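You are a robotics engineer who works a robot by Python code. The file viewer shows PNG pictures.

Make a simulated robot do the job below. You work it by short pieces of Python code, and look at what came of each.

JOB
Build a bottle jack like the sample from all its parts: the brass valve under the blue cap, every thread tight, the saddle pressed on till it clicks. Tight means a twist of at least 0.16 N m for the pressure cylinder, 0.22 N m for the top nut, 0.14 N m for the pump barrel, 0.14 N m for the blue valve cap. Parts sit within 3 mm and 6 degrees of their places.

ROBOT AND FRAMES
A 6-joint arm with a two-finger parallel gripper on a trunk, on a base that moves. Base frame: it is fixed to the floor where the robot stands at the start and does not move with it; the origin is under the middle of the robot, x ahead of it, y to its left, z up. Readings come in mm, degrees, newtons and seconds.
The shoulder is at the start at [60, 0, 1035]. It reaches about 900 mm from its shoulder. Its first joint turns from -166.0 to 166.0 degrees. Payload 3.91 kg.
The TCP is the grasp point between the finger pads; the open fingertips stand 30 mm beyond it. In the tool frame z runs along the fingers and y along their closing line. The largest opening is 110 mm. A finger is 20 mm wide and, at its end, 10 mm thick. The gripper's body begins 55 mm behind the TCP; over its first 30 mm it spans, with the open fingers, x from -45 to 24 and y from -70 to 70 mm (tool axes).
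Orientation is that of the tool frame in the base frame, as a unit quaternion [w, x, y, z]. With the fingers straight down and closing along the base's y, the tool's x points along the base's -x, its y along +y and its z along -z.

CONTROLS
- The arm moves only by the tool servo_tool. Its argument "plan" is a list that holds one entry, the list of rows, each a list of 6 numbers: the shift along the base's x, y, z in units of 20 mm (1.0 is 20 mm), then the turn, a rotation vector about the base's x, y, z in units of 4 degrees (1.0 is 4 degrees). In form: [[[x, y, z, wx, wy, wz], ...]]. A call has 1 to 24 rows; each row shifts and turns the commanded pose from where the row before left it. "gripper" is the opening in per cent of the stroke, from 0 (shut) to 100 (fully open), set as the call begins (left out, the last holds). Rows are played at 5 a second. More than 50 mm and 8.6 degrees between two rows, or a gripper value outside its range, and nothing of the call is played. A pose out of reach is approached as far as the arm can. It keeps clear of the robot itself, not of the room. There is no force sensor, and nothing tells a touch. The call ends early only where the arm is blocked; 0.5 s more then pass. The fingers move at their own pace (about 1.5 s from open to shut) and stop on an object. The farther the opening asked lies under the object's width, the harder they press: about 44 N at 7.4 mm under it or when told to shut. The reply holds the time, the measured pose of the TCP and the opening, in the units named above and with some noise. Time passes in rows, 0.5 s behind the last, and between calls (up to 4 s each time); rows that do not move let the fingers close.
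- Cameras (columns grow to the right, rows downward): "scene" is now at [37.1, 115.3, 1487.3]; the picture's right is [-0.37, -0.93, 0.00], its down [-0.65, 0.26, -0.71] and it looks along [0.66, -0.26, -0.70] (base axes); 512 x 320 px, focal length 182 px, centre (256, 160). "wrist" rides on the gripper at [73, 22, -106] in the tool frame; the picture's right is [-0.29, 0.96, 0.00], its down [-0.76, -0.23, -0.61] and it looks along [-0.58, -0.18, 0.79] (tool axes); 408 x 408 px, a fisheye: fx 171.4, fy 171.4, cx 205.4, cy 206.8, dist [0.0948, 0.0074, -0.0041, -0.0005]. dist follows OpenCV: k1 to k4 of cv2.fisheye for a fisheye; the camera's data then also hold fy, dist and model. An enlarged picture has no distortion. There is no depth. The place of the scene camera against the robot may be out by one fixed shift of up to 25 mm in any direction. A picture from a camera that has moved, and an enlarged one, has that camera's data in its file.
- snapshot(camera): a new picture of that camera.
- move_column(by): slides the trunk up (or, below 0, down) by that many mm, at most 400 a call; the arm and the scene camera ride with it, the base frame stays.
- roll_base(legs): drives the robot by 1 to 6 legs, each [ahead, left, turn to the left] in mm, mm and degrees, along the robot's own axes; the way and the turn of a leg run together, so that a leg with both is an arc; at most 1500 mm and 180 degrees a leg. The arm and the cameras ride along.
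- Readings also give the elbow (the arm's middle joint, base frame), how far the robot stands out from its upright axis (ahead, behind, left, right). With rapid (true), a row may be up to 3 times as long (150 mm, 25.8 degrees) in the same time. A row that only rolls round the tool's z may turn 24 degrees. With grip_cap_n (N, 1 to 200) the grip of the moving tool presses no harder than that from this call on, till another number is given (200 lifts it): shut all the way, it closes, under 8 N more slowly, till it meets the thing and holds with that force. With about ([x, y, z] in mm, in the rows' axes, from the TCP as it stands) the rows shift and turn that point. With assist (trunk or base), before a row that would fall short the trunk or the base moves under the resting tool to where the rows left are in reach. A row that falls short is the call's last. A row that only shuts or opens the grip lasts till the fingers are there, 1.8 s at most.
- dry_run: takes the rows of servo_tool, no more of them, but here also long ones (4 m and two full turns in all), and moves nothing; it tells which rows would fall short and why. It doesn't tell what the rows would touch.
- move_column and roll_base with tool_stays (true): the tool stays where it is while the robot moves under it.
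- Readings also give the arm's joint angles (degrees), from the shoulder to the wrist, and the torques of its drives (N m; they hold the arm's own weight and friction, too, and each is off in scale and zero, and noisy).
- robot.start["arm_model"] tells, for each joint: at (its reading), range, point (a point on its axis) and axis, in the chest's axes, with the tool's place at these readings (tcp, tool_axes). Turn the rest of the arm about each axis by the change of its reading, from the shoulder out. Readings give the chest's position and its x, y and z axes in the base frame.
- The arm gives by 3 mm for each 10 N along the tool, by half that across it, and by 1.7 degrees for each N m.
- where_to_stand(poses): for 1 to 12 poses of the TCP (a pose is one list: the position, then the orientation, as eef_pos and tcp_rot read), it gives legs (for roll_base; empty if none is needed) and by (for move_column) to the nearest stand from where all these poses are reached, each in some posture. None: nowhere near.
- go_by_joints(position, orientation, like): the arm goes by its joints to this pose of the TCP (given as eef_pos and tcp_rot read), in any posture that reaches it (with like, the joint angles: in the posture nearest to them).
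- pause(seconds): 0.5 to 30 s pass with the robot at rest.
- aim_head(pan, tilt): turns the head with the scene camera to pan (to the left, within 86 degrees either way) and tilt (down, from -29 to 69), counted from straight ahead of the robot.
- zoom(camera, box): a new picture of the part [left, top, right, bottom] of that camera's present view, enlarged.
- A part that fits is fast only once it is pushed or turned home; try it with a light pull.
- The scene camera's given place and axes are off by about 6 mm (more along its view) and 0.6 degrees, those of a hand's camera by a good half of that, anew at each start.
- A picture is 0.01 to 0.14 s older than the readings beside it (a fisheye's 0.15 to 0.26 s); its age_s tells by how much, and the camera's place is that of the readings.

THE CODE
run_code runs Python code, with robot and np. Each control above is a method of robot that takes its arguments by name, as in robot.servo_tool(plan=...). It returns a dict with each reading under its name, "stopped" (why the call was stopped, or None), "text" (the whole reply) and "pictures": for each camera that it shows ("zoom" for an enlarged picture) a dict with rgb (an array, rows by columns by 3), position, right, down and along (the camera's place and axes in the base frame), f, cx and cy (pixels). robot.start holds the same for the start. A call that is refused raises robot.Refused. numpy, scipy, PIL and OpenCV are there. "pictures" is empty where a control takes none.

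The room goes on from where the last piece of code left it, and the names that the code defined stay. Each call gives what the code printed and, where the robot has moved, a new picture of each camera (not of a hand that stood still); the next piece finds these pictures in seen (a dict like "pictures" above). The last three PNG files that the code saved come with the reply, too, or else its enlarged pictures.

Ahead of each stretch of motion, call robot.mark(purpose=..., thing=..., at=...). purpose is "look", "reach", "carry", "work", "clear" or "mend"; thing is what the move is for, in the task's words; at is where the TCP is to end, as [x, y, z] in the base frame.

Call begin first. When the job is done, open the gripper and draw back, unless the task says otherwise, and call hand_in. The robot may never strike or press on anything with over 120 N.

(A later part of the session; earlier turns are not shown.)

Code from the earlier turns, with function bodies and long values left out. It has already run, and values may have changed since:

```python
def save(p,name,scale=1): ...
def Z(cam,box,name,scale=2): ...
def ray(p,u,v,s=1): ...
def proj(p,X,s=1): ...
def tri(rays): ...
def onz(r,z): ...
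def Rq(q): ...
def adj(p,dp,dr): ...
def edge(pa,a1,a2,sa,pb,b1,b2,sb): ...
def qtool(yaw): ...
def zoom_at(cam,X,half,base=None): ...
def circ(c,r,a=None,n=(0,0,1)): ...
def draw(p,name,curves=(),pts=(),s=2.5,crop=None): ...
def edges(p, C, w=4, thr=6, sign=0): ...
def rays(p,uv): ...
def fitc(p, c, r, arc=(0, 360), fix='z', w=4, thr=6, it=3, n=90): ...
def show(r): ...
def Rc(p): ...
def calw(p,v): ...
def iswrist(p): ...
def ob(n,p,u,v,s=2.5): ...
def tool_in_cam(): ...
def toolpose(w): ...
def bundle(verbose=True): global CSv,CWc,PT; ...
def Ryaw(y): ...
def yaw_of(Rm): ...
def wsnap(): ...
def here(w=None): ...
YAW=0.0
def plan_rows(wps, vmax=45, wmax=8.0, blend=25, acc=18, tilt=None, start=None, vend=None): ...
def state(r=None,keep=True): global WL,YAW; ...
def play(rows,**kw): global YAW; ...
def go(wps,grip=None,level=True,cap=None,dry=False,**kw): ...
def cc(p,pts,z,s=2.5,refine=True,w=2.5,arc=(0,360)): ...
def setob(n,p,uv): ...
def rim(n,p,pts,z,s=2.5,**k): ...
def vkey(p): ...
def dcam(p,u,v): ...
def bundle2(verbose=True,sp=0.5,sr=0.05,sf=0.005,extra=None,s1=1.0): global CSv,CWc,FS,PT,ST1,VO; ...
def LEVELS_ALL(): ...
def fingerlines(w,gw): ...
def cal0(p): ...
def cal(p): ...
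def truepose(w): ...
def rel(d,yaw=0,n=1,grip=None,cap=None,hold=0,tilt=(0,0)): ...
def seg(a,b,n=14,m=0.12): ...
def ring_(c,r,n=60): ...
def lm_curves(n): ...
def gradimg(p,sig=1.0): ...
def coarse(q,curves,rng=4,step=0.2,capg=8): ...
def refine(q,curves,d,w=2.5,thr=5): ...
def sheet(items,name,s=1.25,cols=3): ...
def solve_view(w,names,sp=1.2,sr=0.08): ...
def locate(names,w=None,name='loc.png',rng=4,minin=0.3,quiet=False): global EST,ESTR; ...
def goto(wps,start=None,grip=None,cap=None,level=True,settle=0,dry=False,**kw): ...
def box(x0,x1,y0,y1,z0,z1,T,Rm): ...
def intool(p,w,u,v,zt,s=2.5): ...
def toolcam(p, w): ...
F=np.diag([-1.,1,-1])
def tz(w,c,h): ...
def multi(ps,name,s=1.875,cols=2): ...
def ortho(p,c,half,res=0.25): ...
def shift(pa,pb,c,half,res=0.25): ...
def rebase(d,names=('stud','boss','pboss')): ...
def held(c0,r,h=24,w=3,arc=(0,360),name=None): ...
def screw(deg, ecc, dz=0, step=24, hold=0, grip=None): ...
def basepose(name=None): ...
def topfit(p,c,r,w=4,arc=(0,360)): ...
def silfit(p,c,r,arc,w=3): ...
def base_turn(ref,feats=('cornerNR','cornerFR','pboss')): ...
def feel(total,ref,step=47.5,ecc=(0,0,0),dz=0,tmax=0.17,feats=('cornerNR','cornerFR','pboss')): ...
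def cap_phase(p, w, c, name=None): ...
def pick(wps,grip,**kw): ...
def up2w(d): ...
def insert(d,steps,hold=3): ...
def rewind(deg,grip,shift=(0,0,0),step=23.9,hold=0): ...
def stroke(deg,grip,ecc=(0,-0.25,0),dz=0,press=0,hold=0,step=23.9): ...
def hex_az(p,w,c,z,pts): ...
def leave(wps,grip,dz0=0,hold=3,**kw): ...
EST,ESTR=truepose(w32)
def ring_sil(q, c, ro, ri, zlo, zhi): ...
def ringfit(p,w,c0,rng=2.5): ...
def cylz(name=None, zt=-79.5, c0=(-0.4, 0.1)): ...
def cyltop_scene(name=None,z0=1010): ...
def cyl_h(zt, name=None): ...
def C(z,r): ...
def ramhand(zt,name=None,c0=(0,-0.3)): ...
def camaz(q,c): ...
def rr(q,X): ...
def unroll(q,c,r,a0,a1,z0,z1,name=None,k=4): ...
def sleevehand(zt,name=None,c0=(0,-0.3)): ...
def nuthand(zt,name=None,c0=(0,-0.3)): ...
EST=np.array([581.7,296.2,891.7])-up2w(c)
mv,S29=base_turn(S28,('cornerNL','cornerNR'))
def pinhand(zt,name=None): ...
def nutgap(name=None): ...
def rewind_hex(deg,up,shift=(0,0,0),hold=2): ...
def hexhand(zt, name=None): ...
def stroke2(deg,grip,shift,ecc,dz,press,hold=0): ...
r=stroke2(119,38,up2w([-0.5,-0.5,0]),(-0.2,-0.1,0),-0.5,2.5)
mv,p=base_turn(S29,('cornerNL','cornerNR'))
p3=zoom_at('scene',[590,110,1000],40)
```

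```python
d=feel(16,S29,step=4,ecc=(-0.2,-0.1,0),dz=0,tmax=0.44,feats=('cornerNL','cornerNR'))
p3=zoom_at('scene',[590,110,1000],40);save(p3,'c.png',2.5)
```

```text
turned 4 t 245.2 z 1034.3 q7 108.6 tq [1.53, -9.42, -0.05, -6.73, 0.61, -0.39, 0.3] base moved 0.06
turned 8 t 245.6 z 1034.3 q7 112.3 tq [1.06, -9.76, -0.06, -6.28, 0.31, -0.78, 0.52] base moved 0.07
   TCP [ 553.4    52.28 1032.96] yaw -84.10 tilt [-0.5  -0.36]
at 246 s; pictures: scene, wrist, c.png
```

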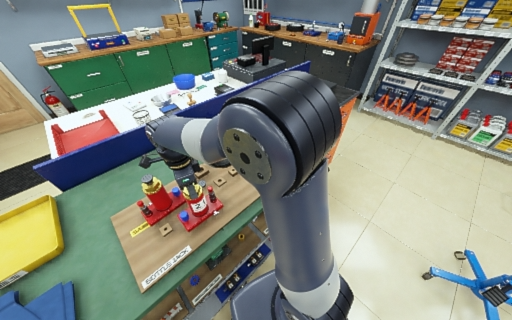

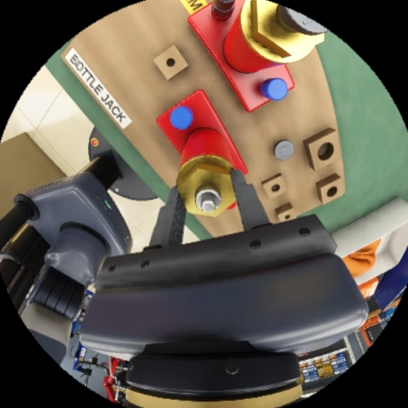

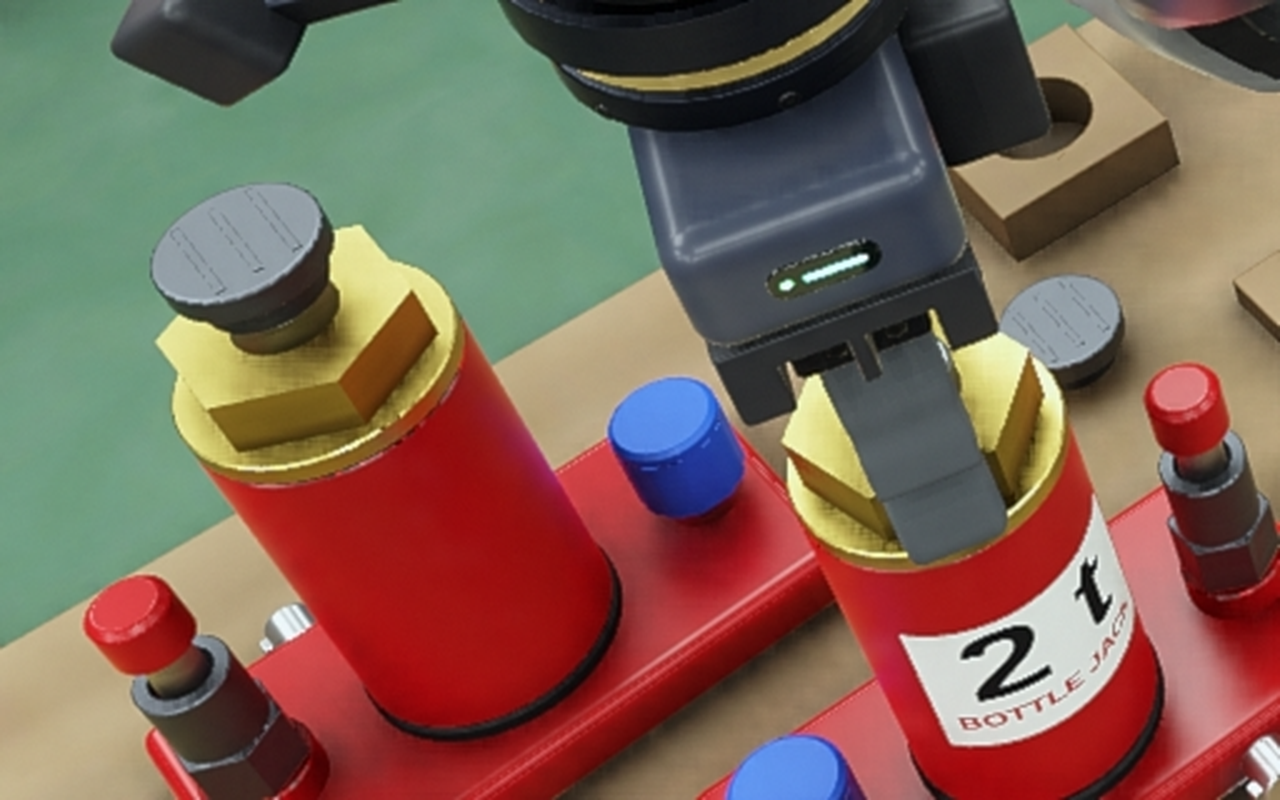

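```python
locate(['saddle','s cap','vhole'],name=None);v=hexhand(-16.0)
robot.mark(purpose='reach',thing='saddle',at=[679.9,29.5,925])
st=[554.4,52.0,1033.0-0.3]
pre=np.zeros((2,6));pre[0,2]=2.8/20
rows=plan_rows([(554.4,52,1082,YAW),(674,30.5,1072,-116),(679.9,29.5,926,-118)],start=st+[YAW],blend=[12,35],vend=11,wmax=8.4)
rows=np.vstack([pre,rows,np.zeros((3,6))]);print(len(rows))
r=play(rows,gripper=52/1.1);state(r)
locate(['saddle','s cap','bhole'],name=None)
p=zoom_at('wrist',[679.9,29.5,880],24,WL);q=cal(p);draw(q,'a.png',[circ([679.9,29.5,883.8],16.6)],s=2.5);PS=(p,WL)
p3=zoom_at('scene',[590,110,1000],40);save(p3,'c.png',2.5)
p4=zoom_at('scene',[680,29.5,880],10);save(p4,'b.png',2.5)
```

```text
saddle [-0.09 -0.12] in 0.57; s cap [ 0.1  -0.09] in 0.75; vhole [0.1  0.06] in 1.00
   view offset [-2.06  0.45 -0.3  -0.    0.01  1.99] sd [0.38 0.35 0.32]
   TRUE TCP [ 554.15   52.36 1032.67] yaw -82.11 tilt [-0.49 -0.36]
   hex in hand [ -0.07  -0.06 -15.71   0.22] med 0.04 nut top z 1016.96
16
t 248.9 stop None eef [680.3, 30.8, 928.6] w 52.0 q [-19.6, 47.1, 0.0, 68.1, -0.5, 65.0, 138.6] tq [1.61, -18.25, 0.02, -6.84, 0.12, 0.03, 0.01] chest z 1034.2
   TCP [679.49  29.9  927.22] yaw -118.60 tilt [-0.6   0.16]
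   saddle [-0.19 -0.13] in 0.55; s cap [0.02 0.03] in 0.32; bhole [0.14 0.06] in 0.57
   view offset [ 0.89  0.75 -0.65 -0.01 -0.01 -0.03] sd [0.25 0.25 0.24]
   TRUE TCP [680.36  30.67 926.57] yaw -118.63 tilt [-0.61  0.15]
at 249 s; pictures: scene, wrist, a.png, c.png, b.png
```

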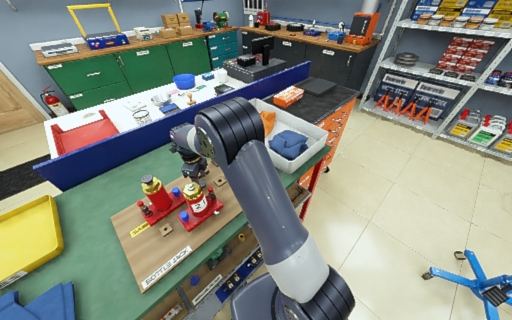

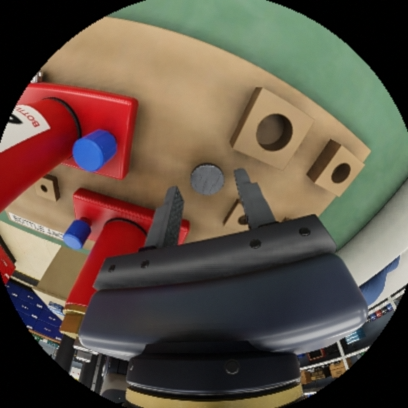

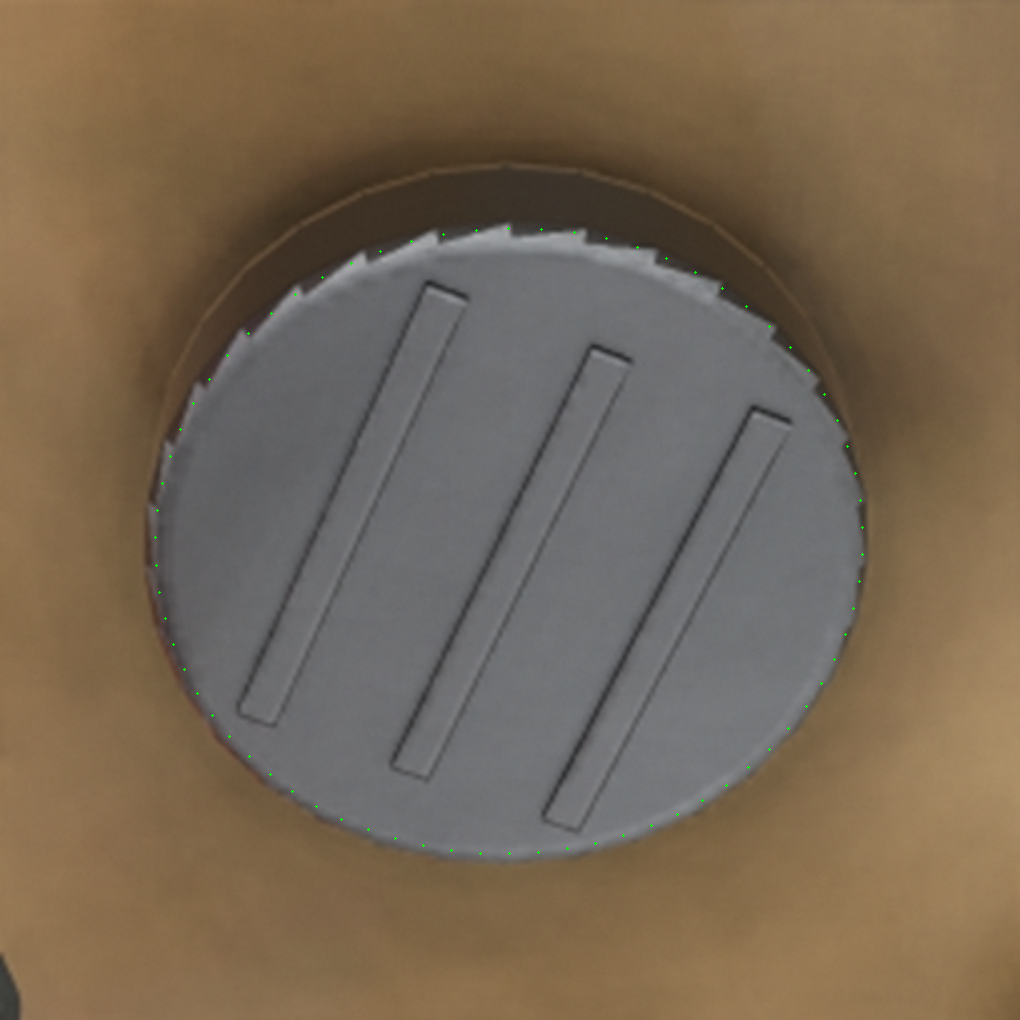

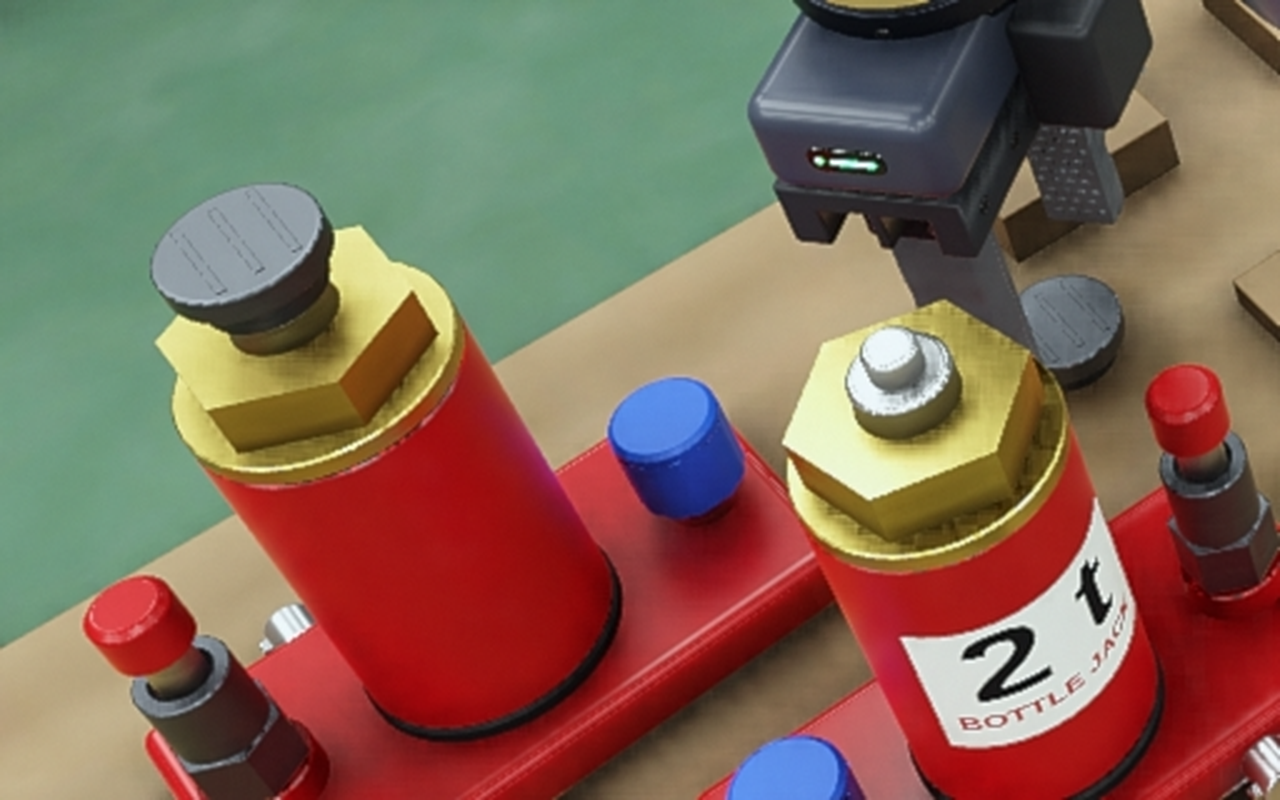

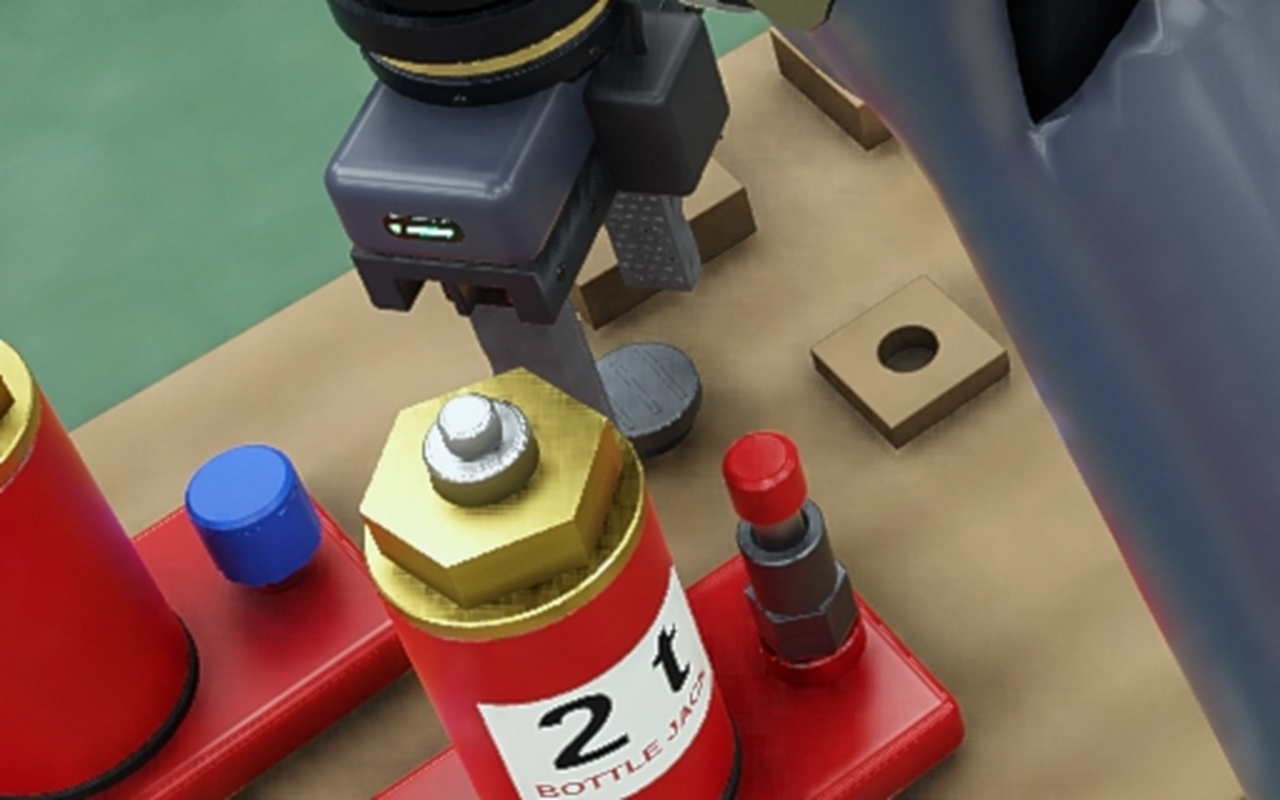

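```python
R_=[((446,292),(256,720)),((610,355),(410,773)),((771,416),(560,825))]
P_=[[onz(ray(q,u,v,2.5),884.9) for u,v in e] for e in R_]
print([round(np.degrees(np.arctan2(*(a-b)[1::-1])),1) for a,b in P_],np.mean(P_,(0,1)))
q3=cal(p3)
for e in(((174,235),(222,292)),((213,212),(260,271)),((252,189),(298,250))):
    a,b=[onz(ray(q3,u,v,2.5),1041) for u,v in e];print('sample rib',np.degrees(np.arctan2(*(a-b)[1::-1])))
cl,rl,e,m=fitc(q,np.array([679.8,29.4,878]),16.85,fix='r',w=6,arc=(-10,100));print('rim bottom',cl,m)
ct,rt,e,m=fitc(q,np.array([679.8,29.4,883.6]),16.85,fix='z',w=4,arc=(140,310));print('rim top',ct,rt,m)
tgt=np.array([679.75,29.4,902.5])+up2w([0,0.2,0])
robot.mark(purpose='reach',thing='saddle',at=tgt.round(1).tolist())
r=goto([(tgt[0],tgt[1],tgt[2],YAW)],grip=44,level=False,settle=3,vmax=20,vend=7)
locate(['saddle','s cap','bhole'],name=None)
def saddlehand(zt,name=None,c0=(0,-0.2)):
    p=tz(WL,[0,0,-zt+2],22);qt=toolcam(p,WL);c=np.array([c0[0],c0[1],zt])
    cv_=[circ(c-[0,0,0.6],16.6,np.radians(np.linspace(-70,70,60))),circ(c-[0,0,0.6],16.6,np.radians(np.linspace(120,240,60)))]
    d,sc=coarse(qt,cv_,2.5,0.1);d,m,fr,E=refine(qt,cv_,d)
    if name: draw(qt,name,[C+d for C in cv_],s=2.5)
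    print('   saddle top in hand',c+d,'in %.2f'%fr);return c+d,p
c,PH=saddlehand(884.4-EST[2],'a.png')
```

```text
[np.float64(21.9), np.float64(21.9), np.float64(21.8)] [679.75  29.6  884.9 ]
sample rib 26.604521196817313
sample rib 25.269041628692495
sample rib 23.945584488298866
rim bottom [679.52  29.33 876.99] 0.06078088117489955
rim top [679.6   29.17 883.6 ] 16.523476081746526 0.06029148705160026
rows 6 aim [ 679.93   29.3   902.5  -118.6 ]
t 250.2 stop None eef [680.1, 28.9, 905.6] w 44.0 q [-19.4, 49.0, 0.0, 69.3, -0.1, 61.7, 138.2] tq [1.54, -18.38, 0.05, -6.57, 0.11, -0.01, 0.0] chest z 1034.2
   TCP [678.57  29.72 903.9 ] yaw -118.74 tilt [-0.06 -0.06]
   saddle [-0.03 -0.01] in 0.57; s cap [0.1  0.11] in 0.28; bhole [-0.77  1.01] in 0.03
   view offset [ 2.3   0.28 -0.71  0.01 -0.01  0.  ] sd [0.64 0.64 1.3 ]
   TRUE TCP [680.89  30.01 903.17] yaw -118.74 tilt [-0.06 -0.08]
   saddle top in hand [  0.85  -0.68 -18.77] in 0.47
at 250 s; pictures: scene, wrist, a.png
```

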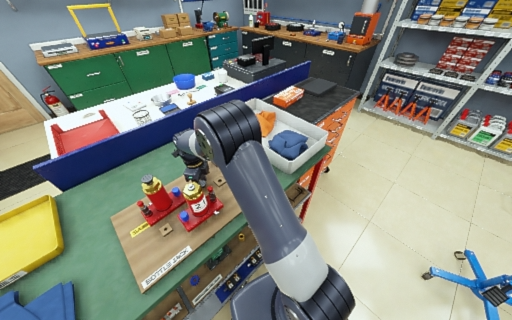

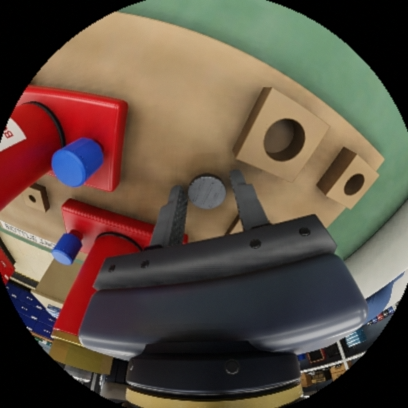

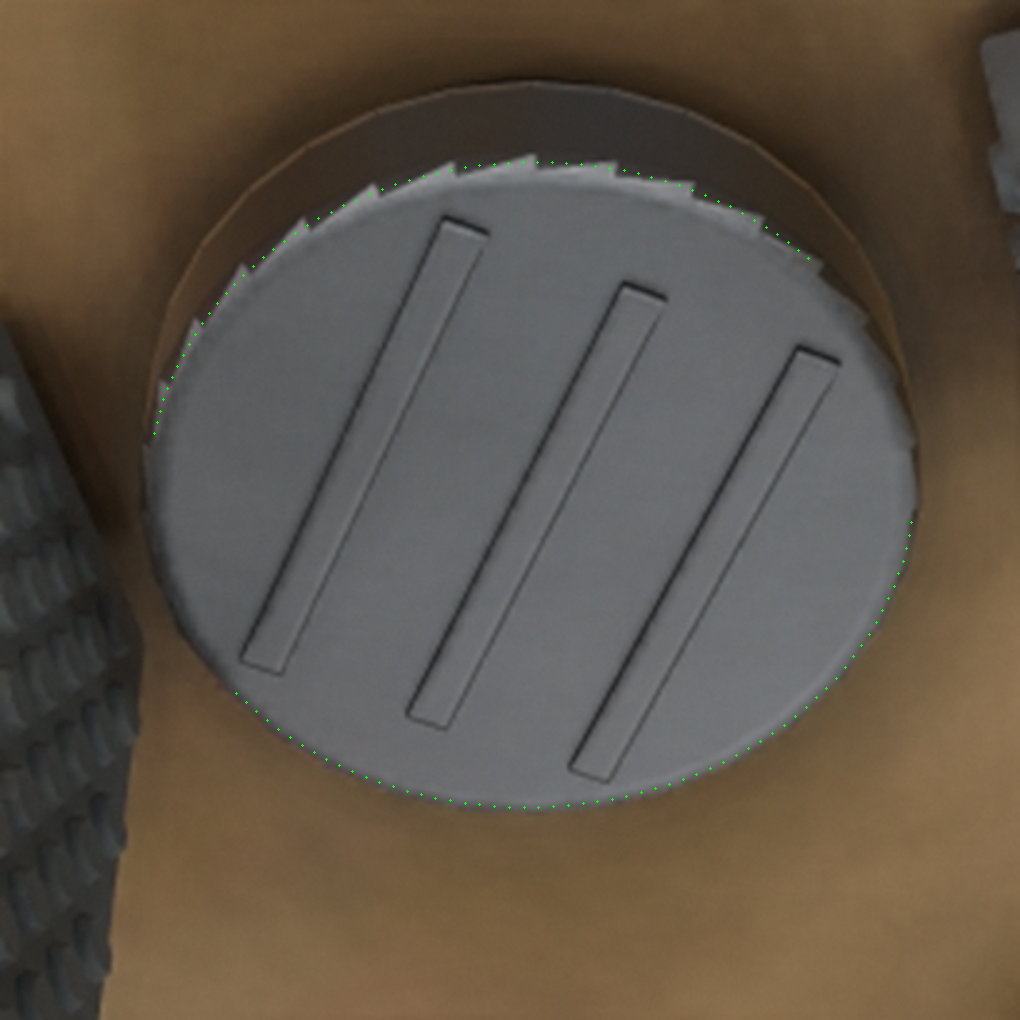

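```python
rows=np.zeros((4,6));rows[0,:3]=up2w([0.7,-0.5,-0.7])/20
r=play(rows,gripper=25/1.1);state(r)
locate(['saddle','s cap'],name=None)
c,PH=saddlehand(-18.2,'a.png',c0=(0.2,-0.1));SAD=c.copy()
EST=np.array([679.75,29.45,884.4])-up2w(c);print(EST)
tg=np.array([554.7,52.0,0])-up2w([c[0],c[1],0])
robot.mark(purpose='carry',thing='saddle',at=[round(tg[0],1),round(tg[1],1),1072])
r=goto([(EST[0],EST[1],1085,YAW),(tg[0],tg[1],1086,YAW),(tg[0],tg[1],1073,YAW)],level=False,settle=3,blend=[55,10],acc=11,vmax=38,vend=7)
locate(['s cap','bhole','vhole'],name=None)
c,PH2=saddlehand(SAD[2],'a.png',c0=SAD[:2])
pb=zoom_at('wrist',[554.7,52,1025],36,WL);save(pb,'b.png',2.5)
p3=zoom_at('scene',[554.7,52,1035],10);save(p3,'c.png',2.5)
```

```text
t 251.3 stop None eef [678.3, 28.3, 903.2] w 32.5 q [-19.4, 49.0, 0.0, 69.6, -0.2, 61.4, 138.3] tq [1.44, -18.29, 0.05, -6.76, 0.15, 0.06, 0.03] chest z 1034.2
   TCP [677.73  28.87 902.9 ] yaw -118.73 tilt [-0.25  0.07]
   saddle [-0.03 -0.01] in 0.37; s cap [0.09 0.63] in 0.27
   view offset [ 2.32  0.88 -1.14  0.01 -0.01  0.  ] sd [0.79 0.82 1.66]
   TRUE TCP [680.08  29.77 901.74] yaw -118.73 tilt [-0.24  0.05]
   saddle top in hand [  0.75  -0.25 -18.2 ] in 0.42
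[680.33  29.98 902.6 ]
rows 16 aim [ 555.28   52.53 1073.   -118.73]
t 254.8 stop None eef [554.7, 50.0, 1073.2] w 32.5 q [-27.6, 22.2, 0.0, 80.6, -0.2, 77.3, 146.5] tq [1.59, -11.69, 0.01, -7.65, 0.1, -0.06, 0.02] chest z 1034.2
   TCP [ 553.35   51.34 1074.16] yaw -118.72 tilt [-0.26  0.12]
   s cap [-0.04 -0.17] in 0.60; bhole [0. 0.] in 1.00; vhole [0.01 0.25] in 1.00
   view offset [ 1.14 -0.28 -1.37 -0.04 -0.03  0.1 ] sd [0.44 0.46 0.36]
   TRUE TCP [ 554.64   50.89 1072.8 ] yaw -118.61 tilt [-0.29  0.1 ]
   saddle top in hand [  0.75  -0.42 -18.2 ] in 0.28
at 255 s; pictures: scene, wrist, a.png, b.png, c.png
```

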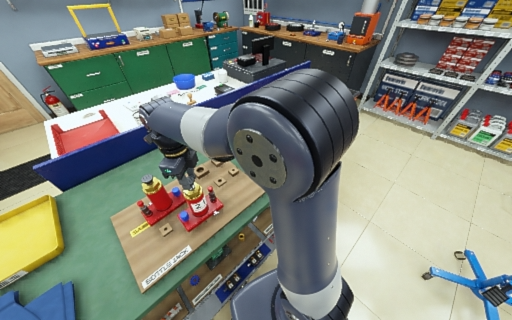

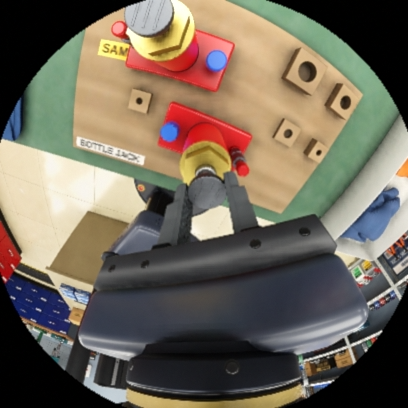

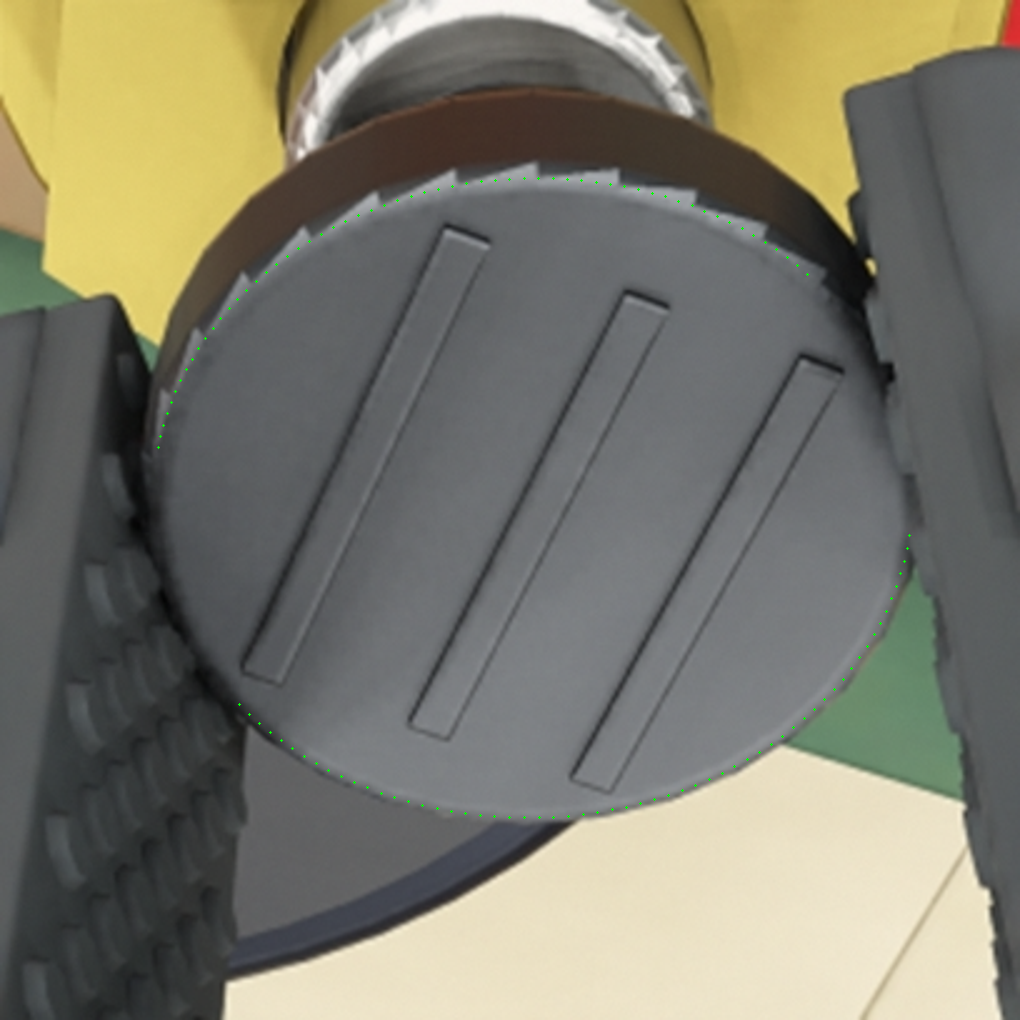

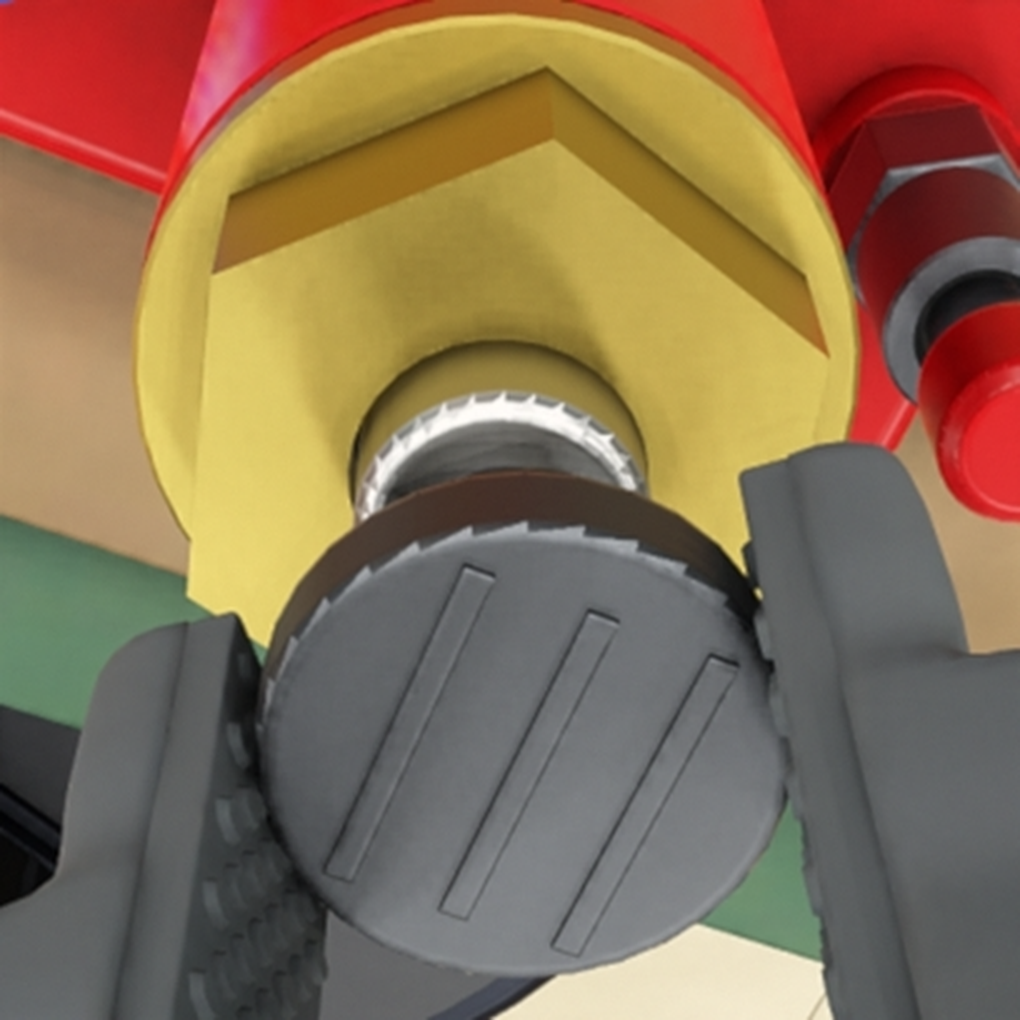

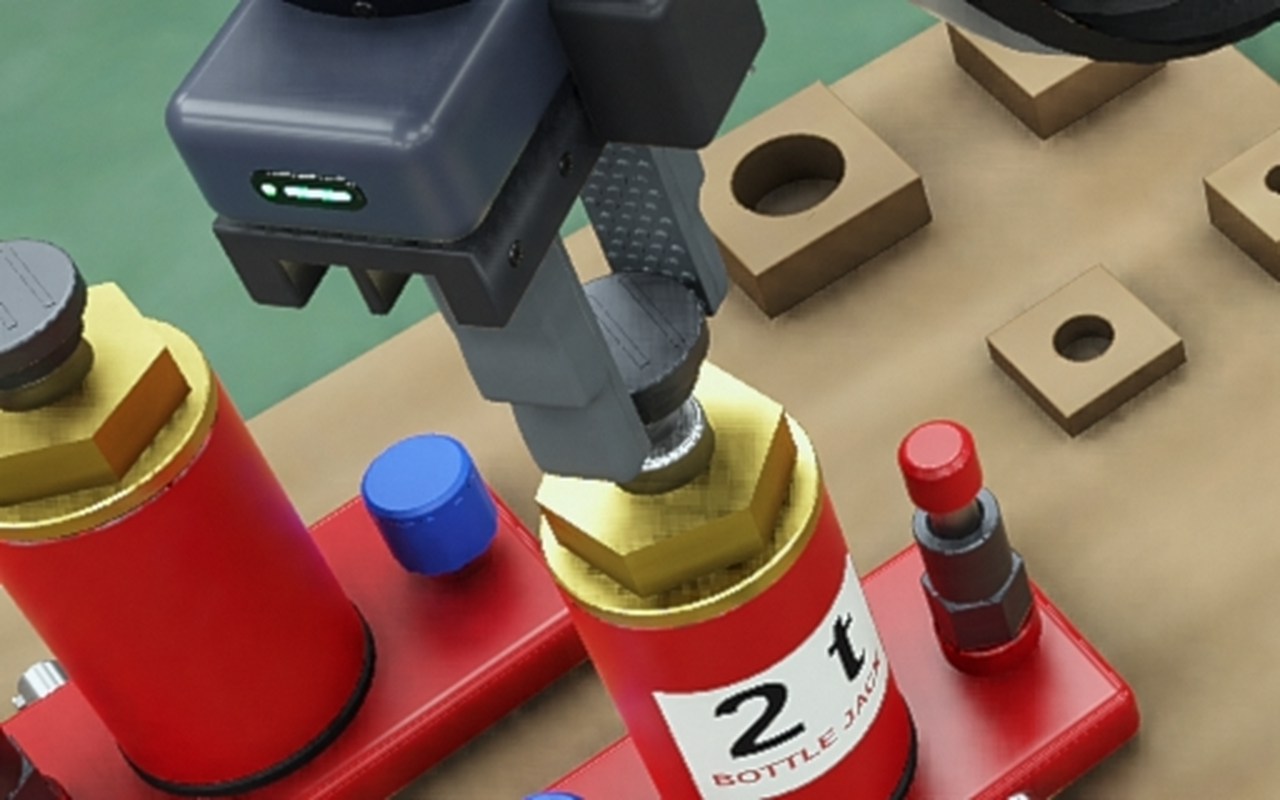

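```python
qh=toolcam(PH2,WL)
# outer corners of the outer ribs (top faces), in this picture and in the hover picture over the board
now=[(446,230),(277,687),(842,375),(572,778)]
now=[(446,230),(243,671),(842,375),(608,792)]
hov=[(427,287),(238,712),(790,428),(578,831)]
qv=cal(PS[0]);Ph=np.array([onz(ray(qv,u,v,2.5),884.9) for u,v in hov]);print('hover centre',Ph.mean(0),'diag',np.linalg.norm(Ph[0]-Ph[3]),np.linalg.norm(Ph[1]-Ph[2]))
for z in(-17,-17.7,-18.4):
    Pn=np.array([onz(ray(qh,u,v,2.5),z) for u,v in now]);print(z,Pn.mean(0),np.linalg.norm(Pn[0]-Pn[3]),np.linalg.norm(Pn[1]-Pn[2]))
cl,rl,e,m=fitc(qh,np.array([0.6,-0.2,-25.5]),16.7,fix='none',w=8,arc=(115,215));print('rim bottom',cl,m)
qf=toolcam(pb,WL);b0=F@ESTR.T@(np.array([554.7,52,1017.0])-EST);print('pred',b0)
ch,rh,e,m=fitc(qf,b0,11.2,fix='none',w=5,arc=(95,235));print('hole',ch,m)
cs,rs,e,m=fitc(qf,b0+[0,0,7.1],10.8,fix='none',w=5,arc=(100,230));print('shoulder',cs,m)
cf,rf,e,m=fitc(qf,b0-[0,0,16.1],29.3,fix='r',w=4,arc=(85,245));print('flange',cf,m)
Pc=np.array([onz(ray(qf,u,v,2.5),b0[2]) for u,v in((212,274),(554,139),(829,357),(188,595))]);print('hex centre',(Pc[2]+Pc[3])/2,np.linalg.norm(Pc[2]-Pc[3]),Pc[0]+Pc[2]-Pc[1])
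draw(qf,'b.png',[circ(ch,11.2),circ(cs,10.8),circ(cf,29.3)],s=2.5)
```

```text
hover centre [679.72  29.53 884.9 ] diag 29.778063752156818 29.70268900163965
-17 [  0.    -0.24 -17.  ] 29.792213913052038 29.85927358443215
-17.7 [  0.45  -0.36 -17.7 ] 29.960504338054562 30.02794281648238
-18.4 [  0.89  -0.48 -18.4 ] 30.128794763057083 30.196612048532597
rim bottom [  0.1   -0.26 -25.5 ] 0.08513419859601967
pred [ -1.3   -0.54 -55.79]
hole [ -1.29  -1.15 -55.79] 0.03322084951606019
shoulder [ -0.18  -0.75 -48.69] 0.1323399909486227
flange [ -1.5   -1.13 -71.48] 0.030526545491348145
hex centre [ -1.32  -1.21 -55.79] 52.07020508708629 [ -1.52  -1.23 -55.79]
at 255 s; pictures: b.png
```

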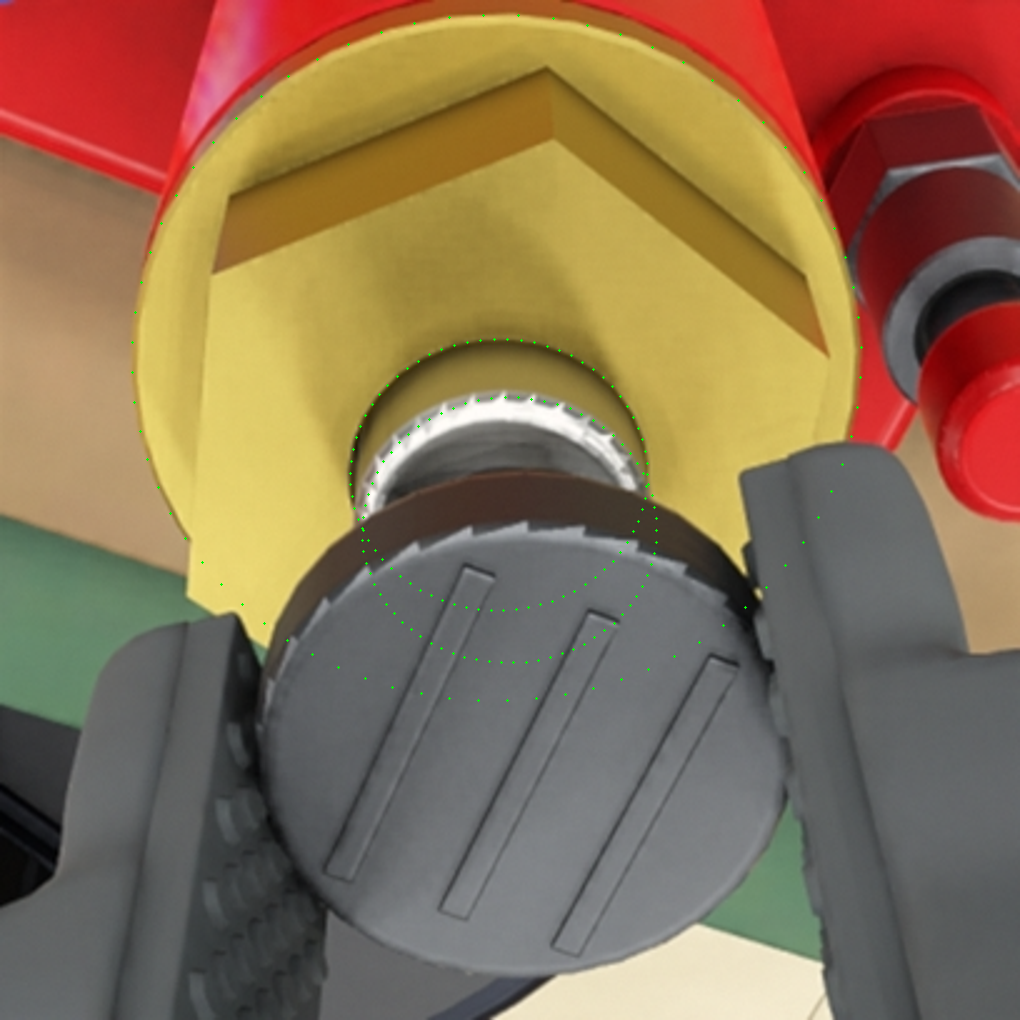

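```python
robot.mark(purpose='carry',thing='saddle',at=[554.9,52.1,1060])
def sadstate(name=None):
    locate(['s cap','bhole','vhole'],name=None)
    pb=zoom_at('wrist',[554.7,52,1025],36,WL);qf=toolcam(pb,WL);b0=F@ESTR.T@(np.array([554.7,52,1017.0])-EST)
    cf,rf,e,m=fitc(qf,b0-[0,0,15.7],29.3,fix='r',w=4,arc=(85,245));print('   flange in hand',cf,'%.2f'%m)
    p=tz(WL,[0,0,19],22);qh=toolcam(p,WL)
    cl,rl,e,m=fitc(qh,np.array([0.1,-0.25,-25.5]),16.7,fix='none',w=8,arc=(115,215));print('   rim bottom in hand',cl,'%.2f'%m)
    if name: save(pb,name,2)
    return cf,cl
r=insert(up2w([-1.1,-0.8,0]),[2,3,3,2,2],hold=2)
sadstate('a.png')
p3=zoom_at('scene',[590,110,1020],30);save(p3,'c.png',2.5)
```

```text
t 256.3 stop None eef [554.0, 51.4, 1061.7] w 32.5 q [-27.8, 22.9, 0.0, 81.8, -0.2, 75.5, 146.7] tq [1.48, -11.79, -0.04, -8.29, 0.1, -0.05, 0.0] chest z 1034.2
   TCP [ 554.17   52.02 1060.76] yaw -118.79 tilt [-0.25  0.13]
   s cap [-0.02 -0.23] in 0.57; bhole [0. 0.] in 1.00; vhole [0.02 0.22] in 1.00
   view offset [ 0.36  0.33 -0.33 -0.03 -0.01  0.16] sd [0.4  0.44 0.32]
   TRUE TCP [ 554.73   52.13 1060.44] yaw -118.62 tilt [-0.28  0.12]
   flange in hand [ -0.42  -0.45 -58.59] 0.03
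   rim bottom in hand [  0.13  -0.26 -25.5 ] 0.12
at 256 s; pictures: scene, wrist, a.png, c.png
```

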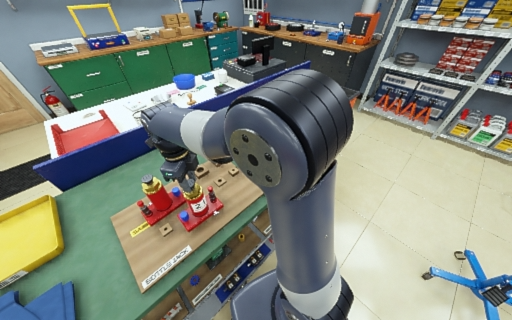

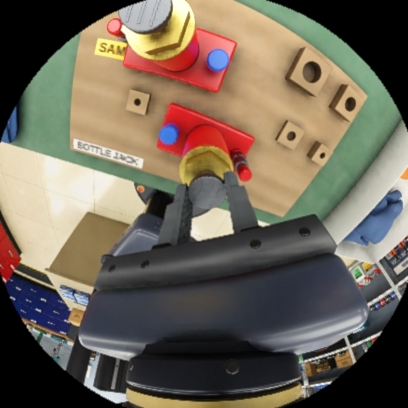

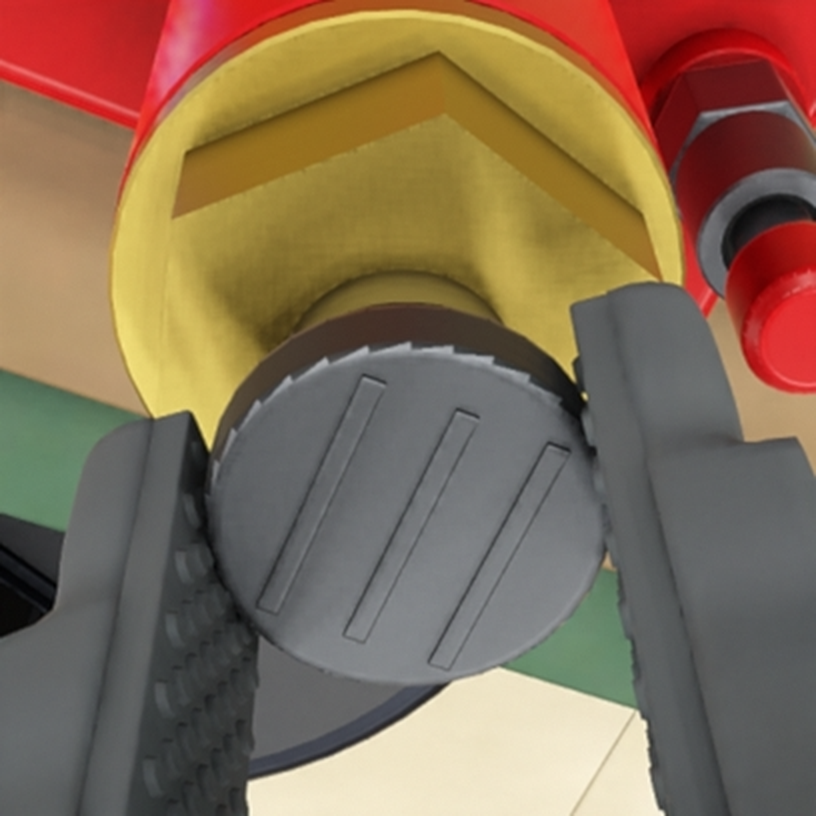

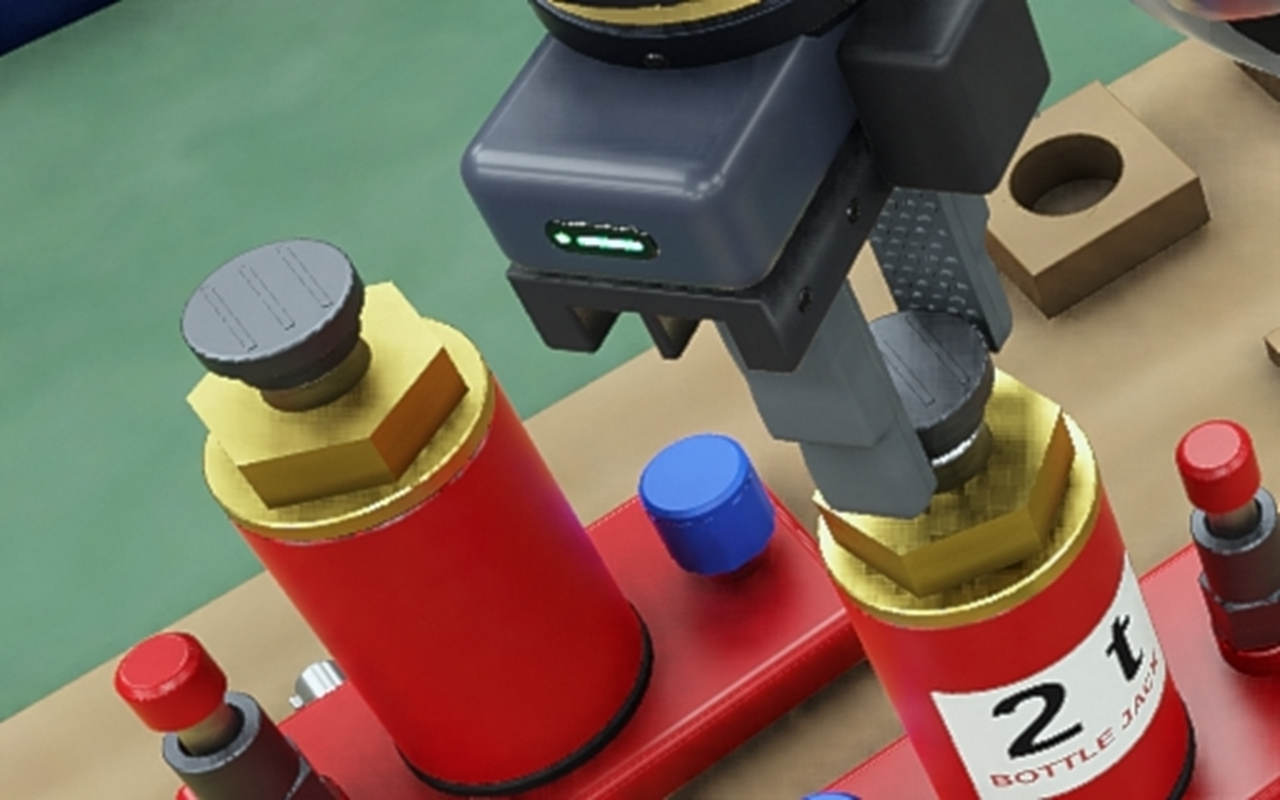

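```python
robot.mark(purpose='work',thing='saddle',at=[554.7,52.1,1056])
r=insert(np.zeros(3),[2,2,2],hold=1)
sadstate()
r=insert(np.zeros(3),[2,2,2],hold=1)
sadstate('a.png')
p3=zoom_at('scene',[590,110,1020],30);save(p3,'c.png',2.5)
```

```text
t 257.2 stop None eef [553.5, 51.1, 1061.3] w 32.5 q [-27.9, 22.9, 0.0, 82.1, -0.2, 75.0, 146.7] tq [1.31, -7.8, 0.07, -4.25, 0.23, -0.18, 0.02] chest z 1036.1
   TCP [ 553.62   51.45 1060.66] yaw -118.67 tilt [-0.18 -0.  ]
   s cap [-0.02 -0.24] in 0.67; bhole [0. 0.] in 1.00; vhole [-0.02  0.2 ] in 1.00
   view offset [ 0.27  0.27 -1.91 -0.03 -0.01  0.07] sd [0.39 0.44 0.35]
   TRUE TCP [ 553.99   51.6  1058.77] yaw -118.60 tilt [-0.2  -0.02]
   flange in hand [ -0.68  -0.03 -57.63] 0.03
   rim bottom in hand [  0.14  -0.22 -25.5 ] 0.12
t 258.1 stop None eef [553.4, 51.3, 1061.3] w 32.5 q [-27.9, 22.9, 0.0, 82.2, -0.2, 74.8, 146.7] tq [1.87, -1.04, -0.09, 0.13, 0.23, -0.4, -0.05] chest z 1036.1
   TCP [ 552.4    52.14 1060.27] yaw -118.73 tilt [-0.1  -0.13]
   s cap [-0.06 -0.24] in 0.62; bhole [-0.01 -0.1 ] in 1.00; vhole [0.04 0.25] in 1.00
   view offset [ 1.24 -0.04 -1.67 -0.03 -0.02  0.11] sd [0.42 0.44 0.35]
   TRUE TCP [ 553.8    51.93 1058.61] yaw -118.62 tilt [-0.13 -0.15]
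   flange in hand [ -0.5    0.07 -57.77] 0.03
   rim bottom in hand [  0.13  -0.27 -25.5 ] 0.12
at 258 s; pictures: scene, wrist, a.png, c.png
```

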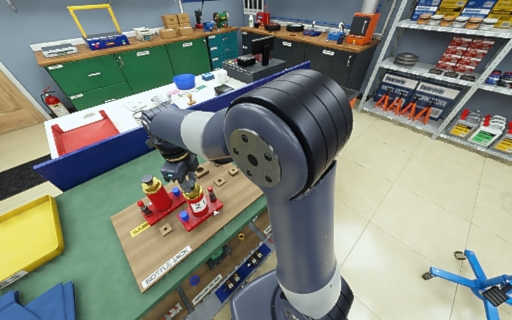

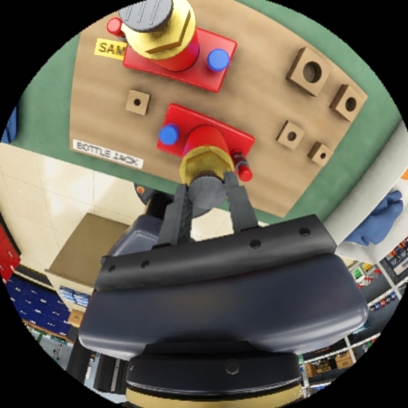

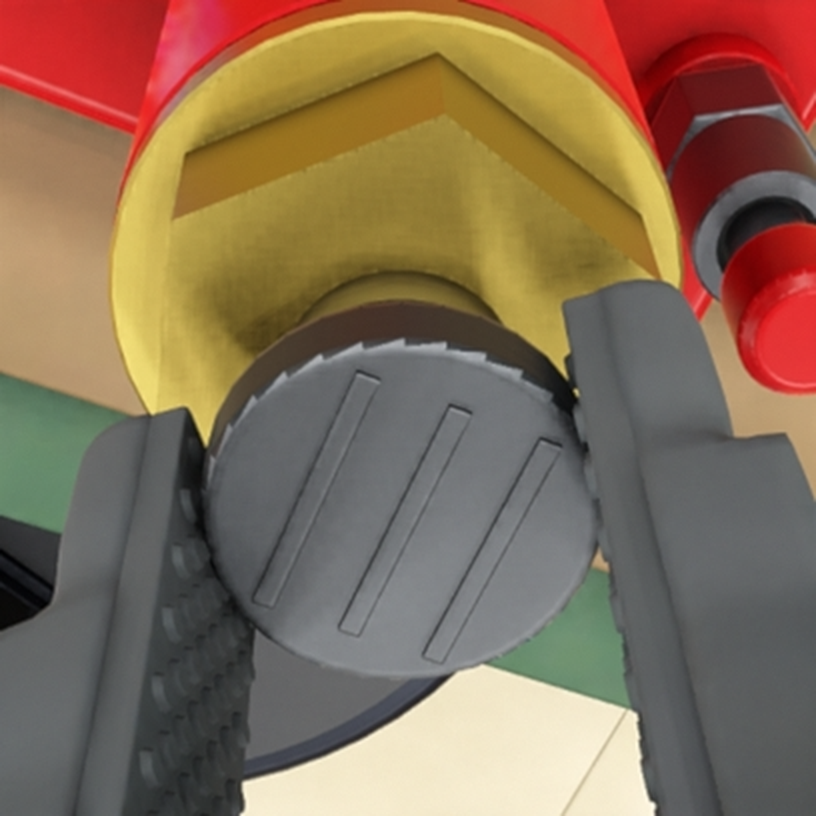

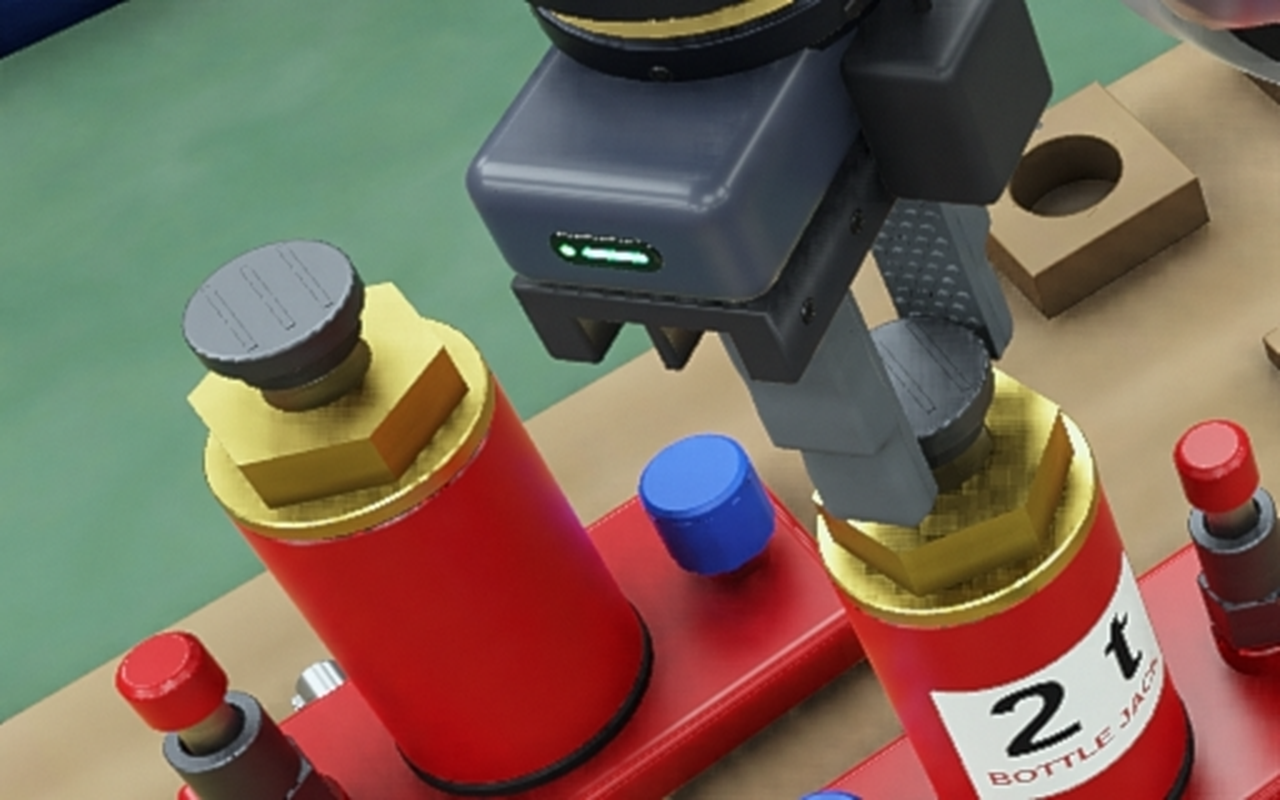

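```python
pw=zoom_at('wrist',[626,176.5,1038],24,WL);qw=cal(pw)
ps=zoom_at('scene',[626,176.5,1035],8);qs=cal(ps)
cv=[circ([625.8,176.4,1040.9],16.6)]
draw(qw,'a.png',cv,s=2.5);draw(qs,'b.png',cv,s=2.5,crop=None)
pm=zoom_at('scene',[554.7,52,1035],8);qm=cal(pm);draw(qm,'c.png',[circ([554.5,52,1040.9],16.6)],s=2.5)
print(qs['position'],qw['position'])
```

```text
[ 150.27  -18.46 1484.58] [ 609.29  111.28 1165.54]
at 258 s; pictures: a.png, b.png, c.png
```

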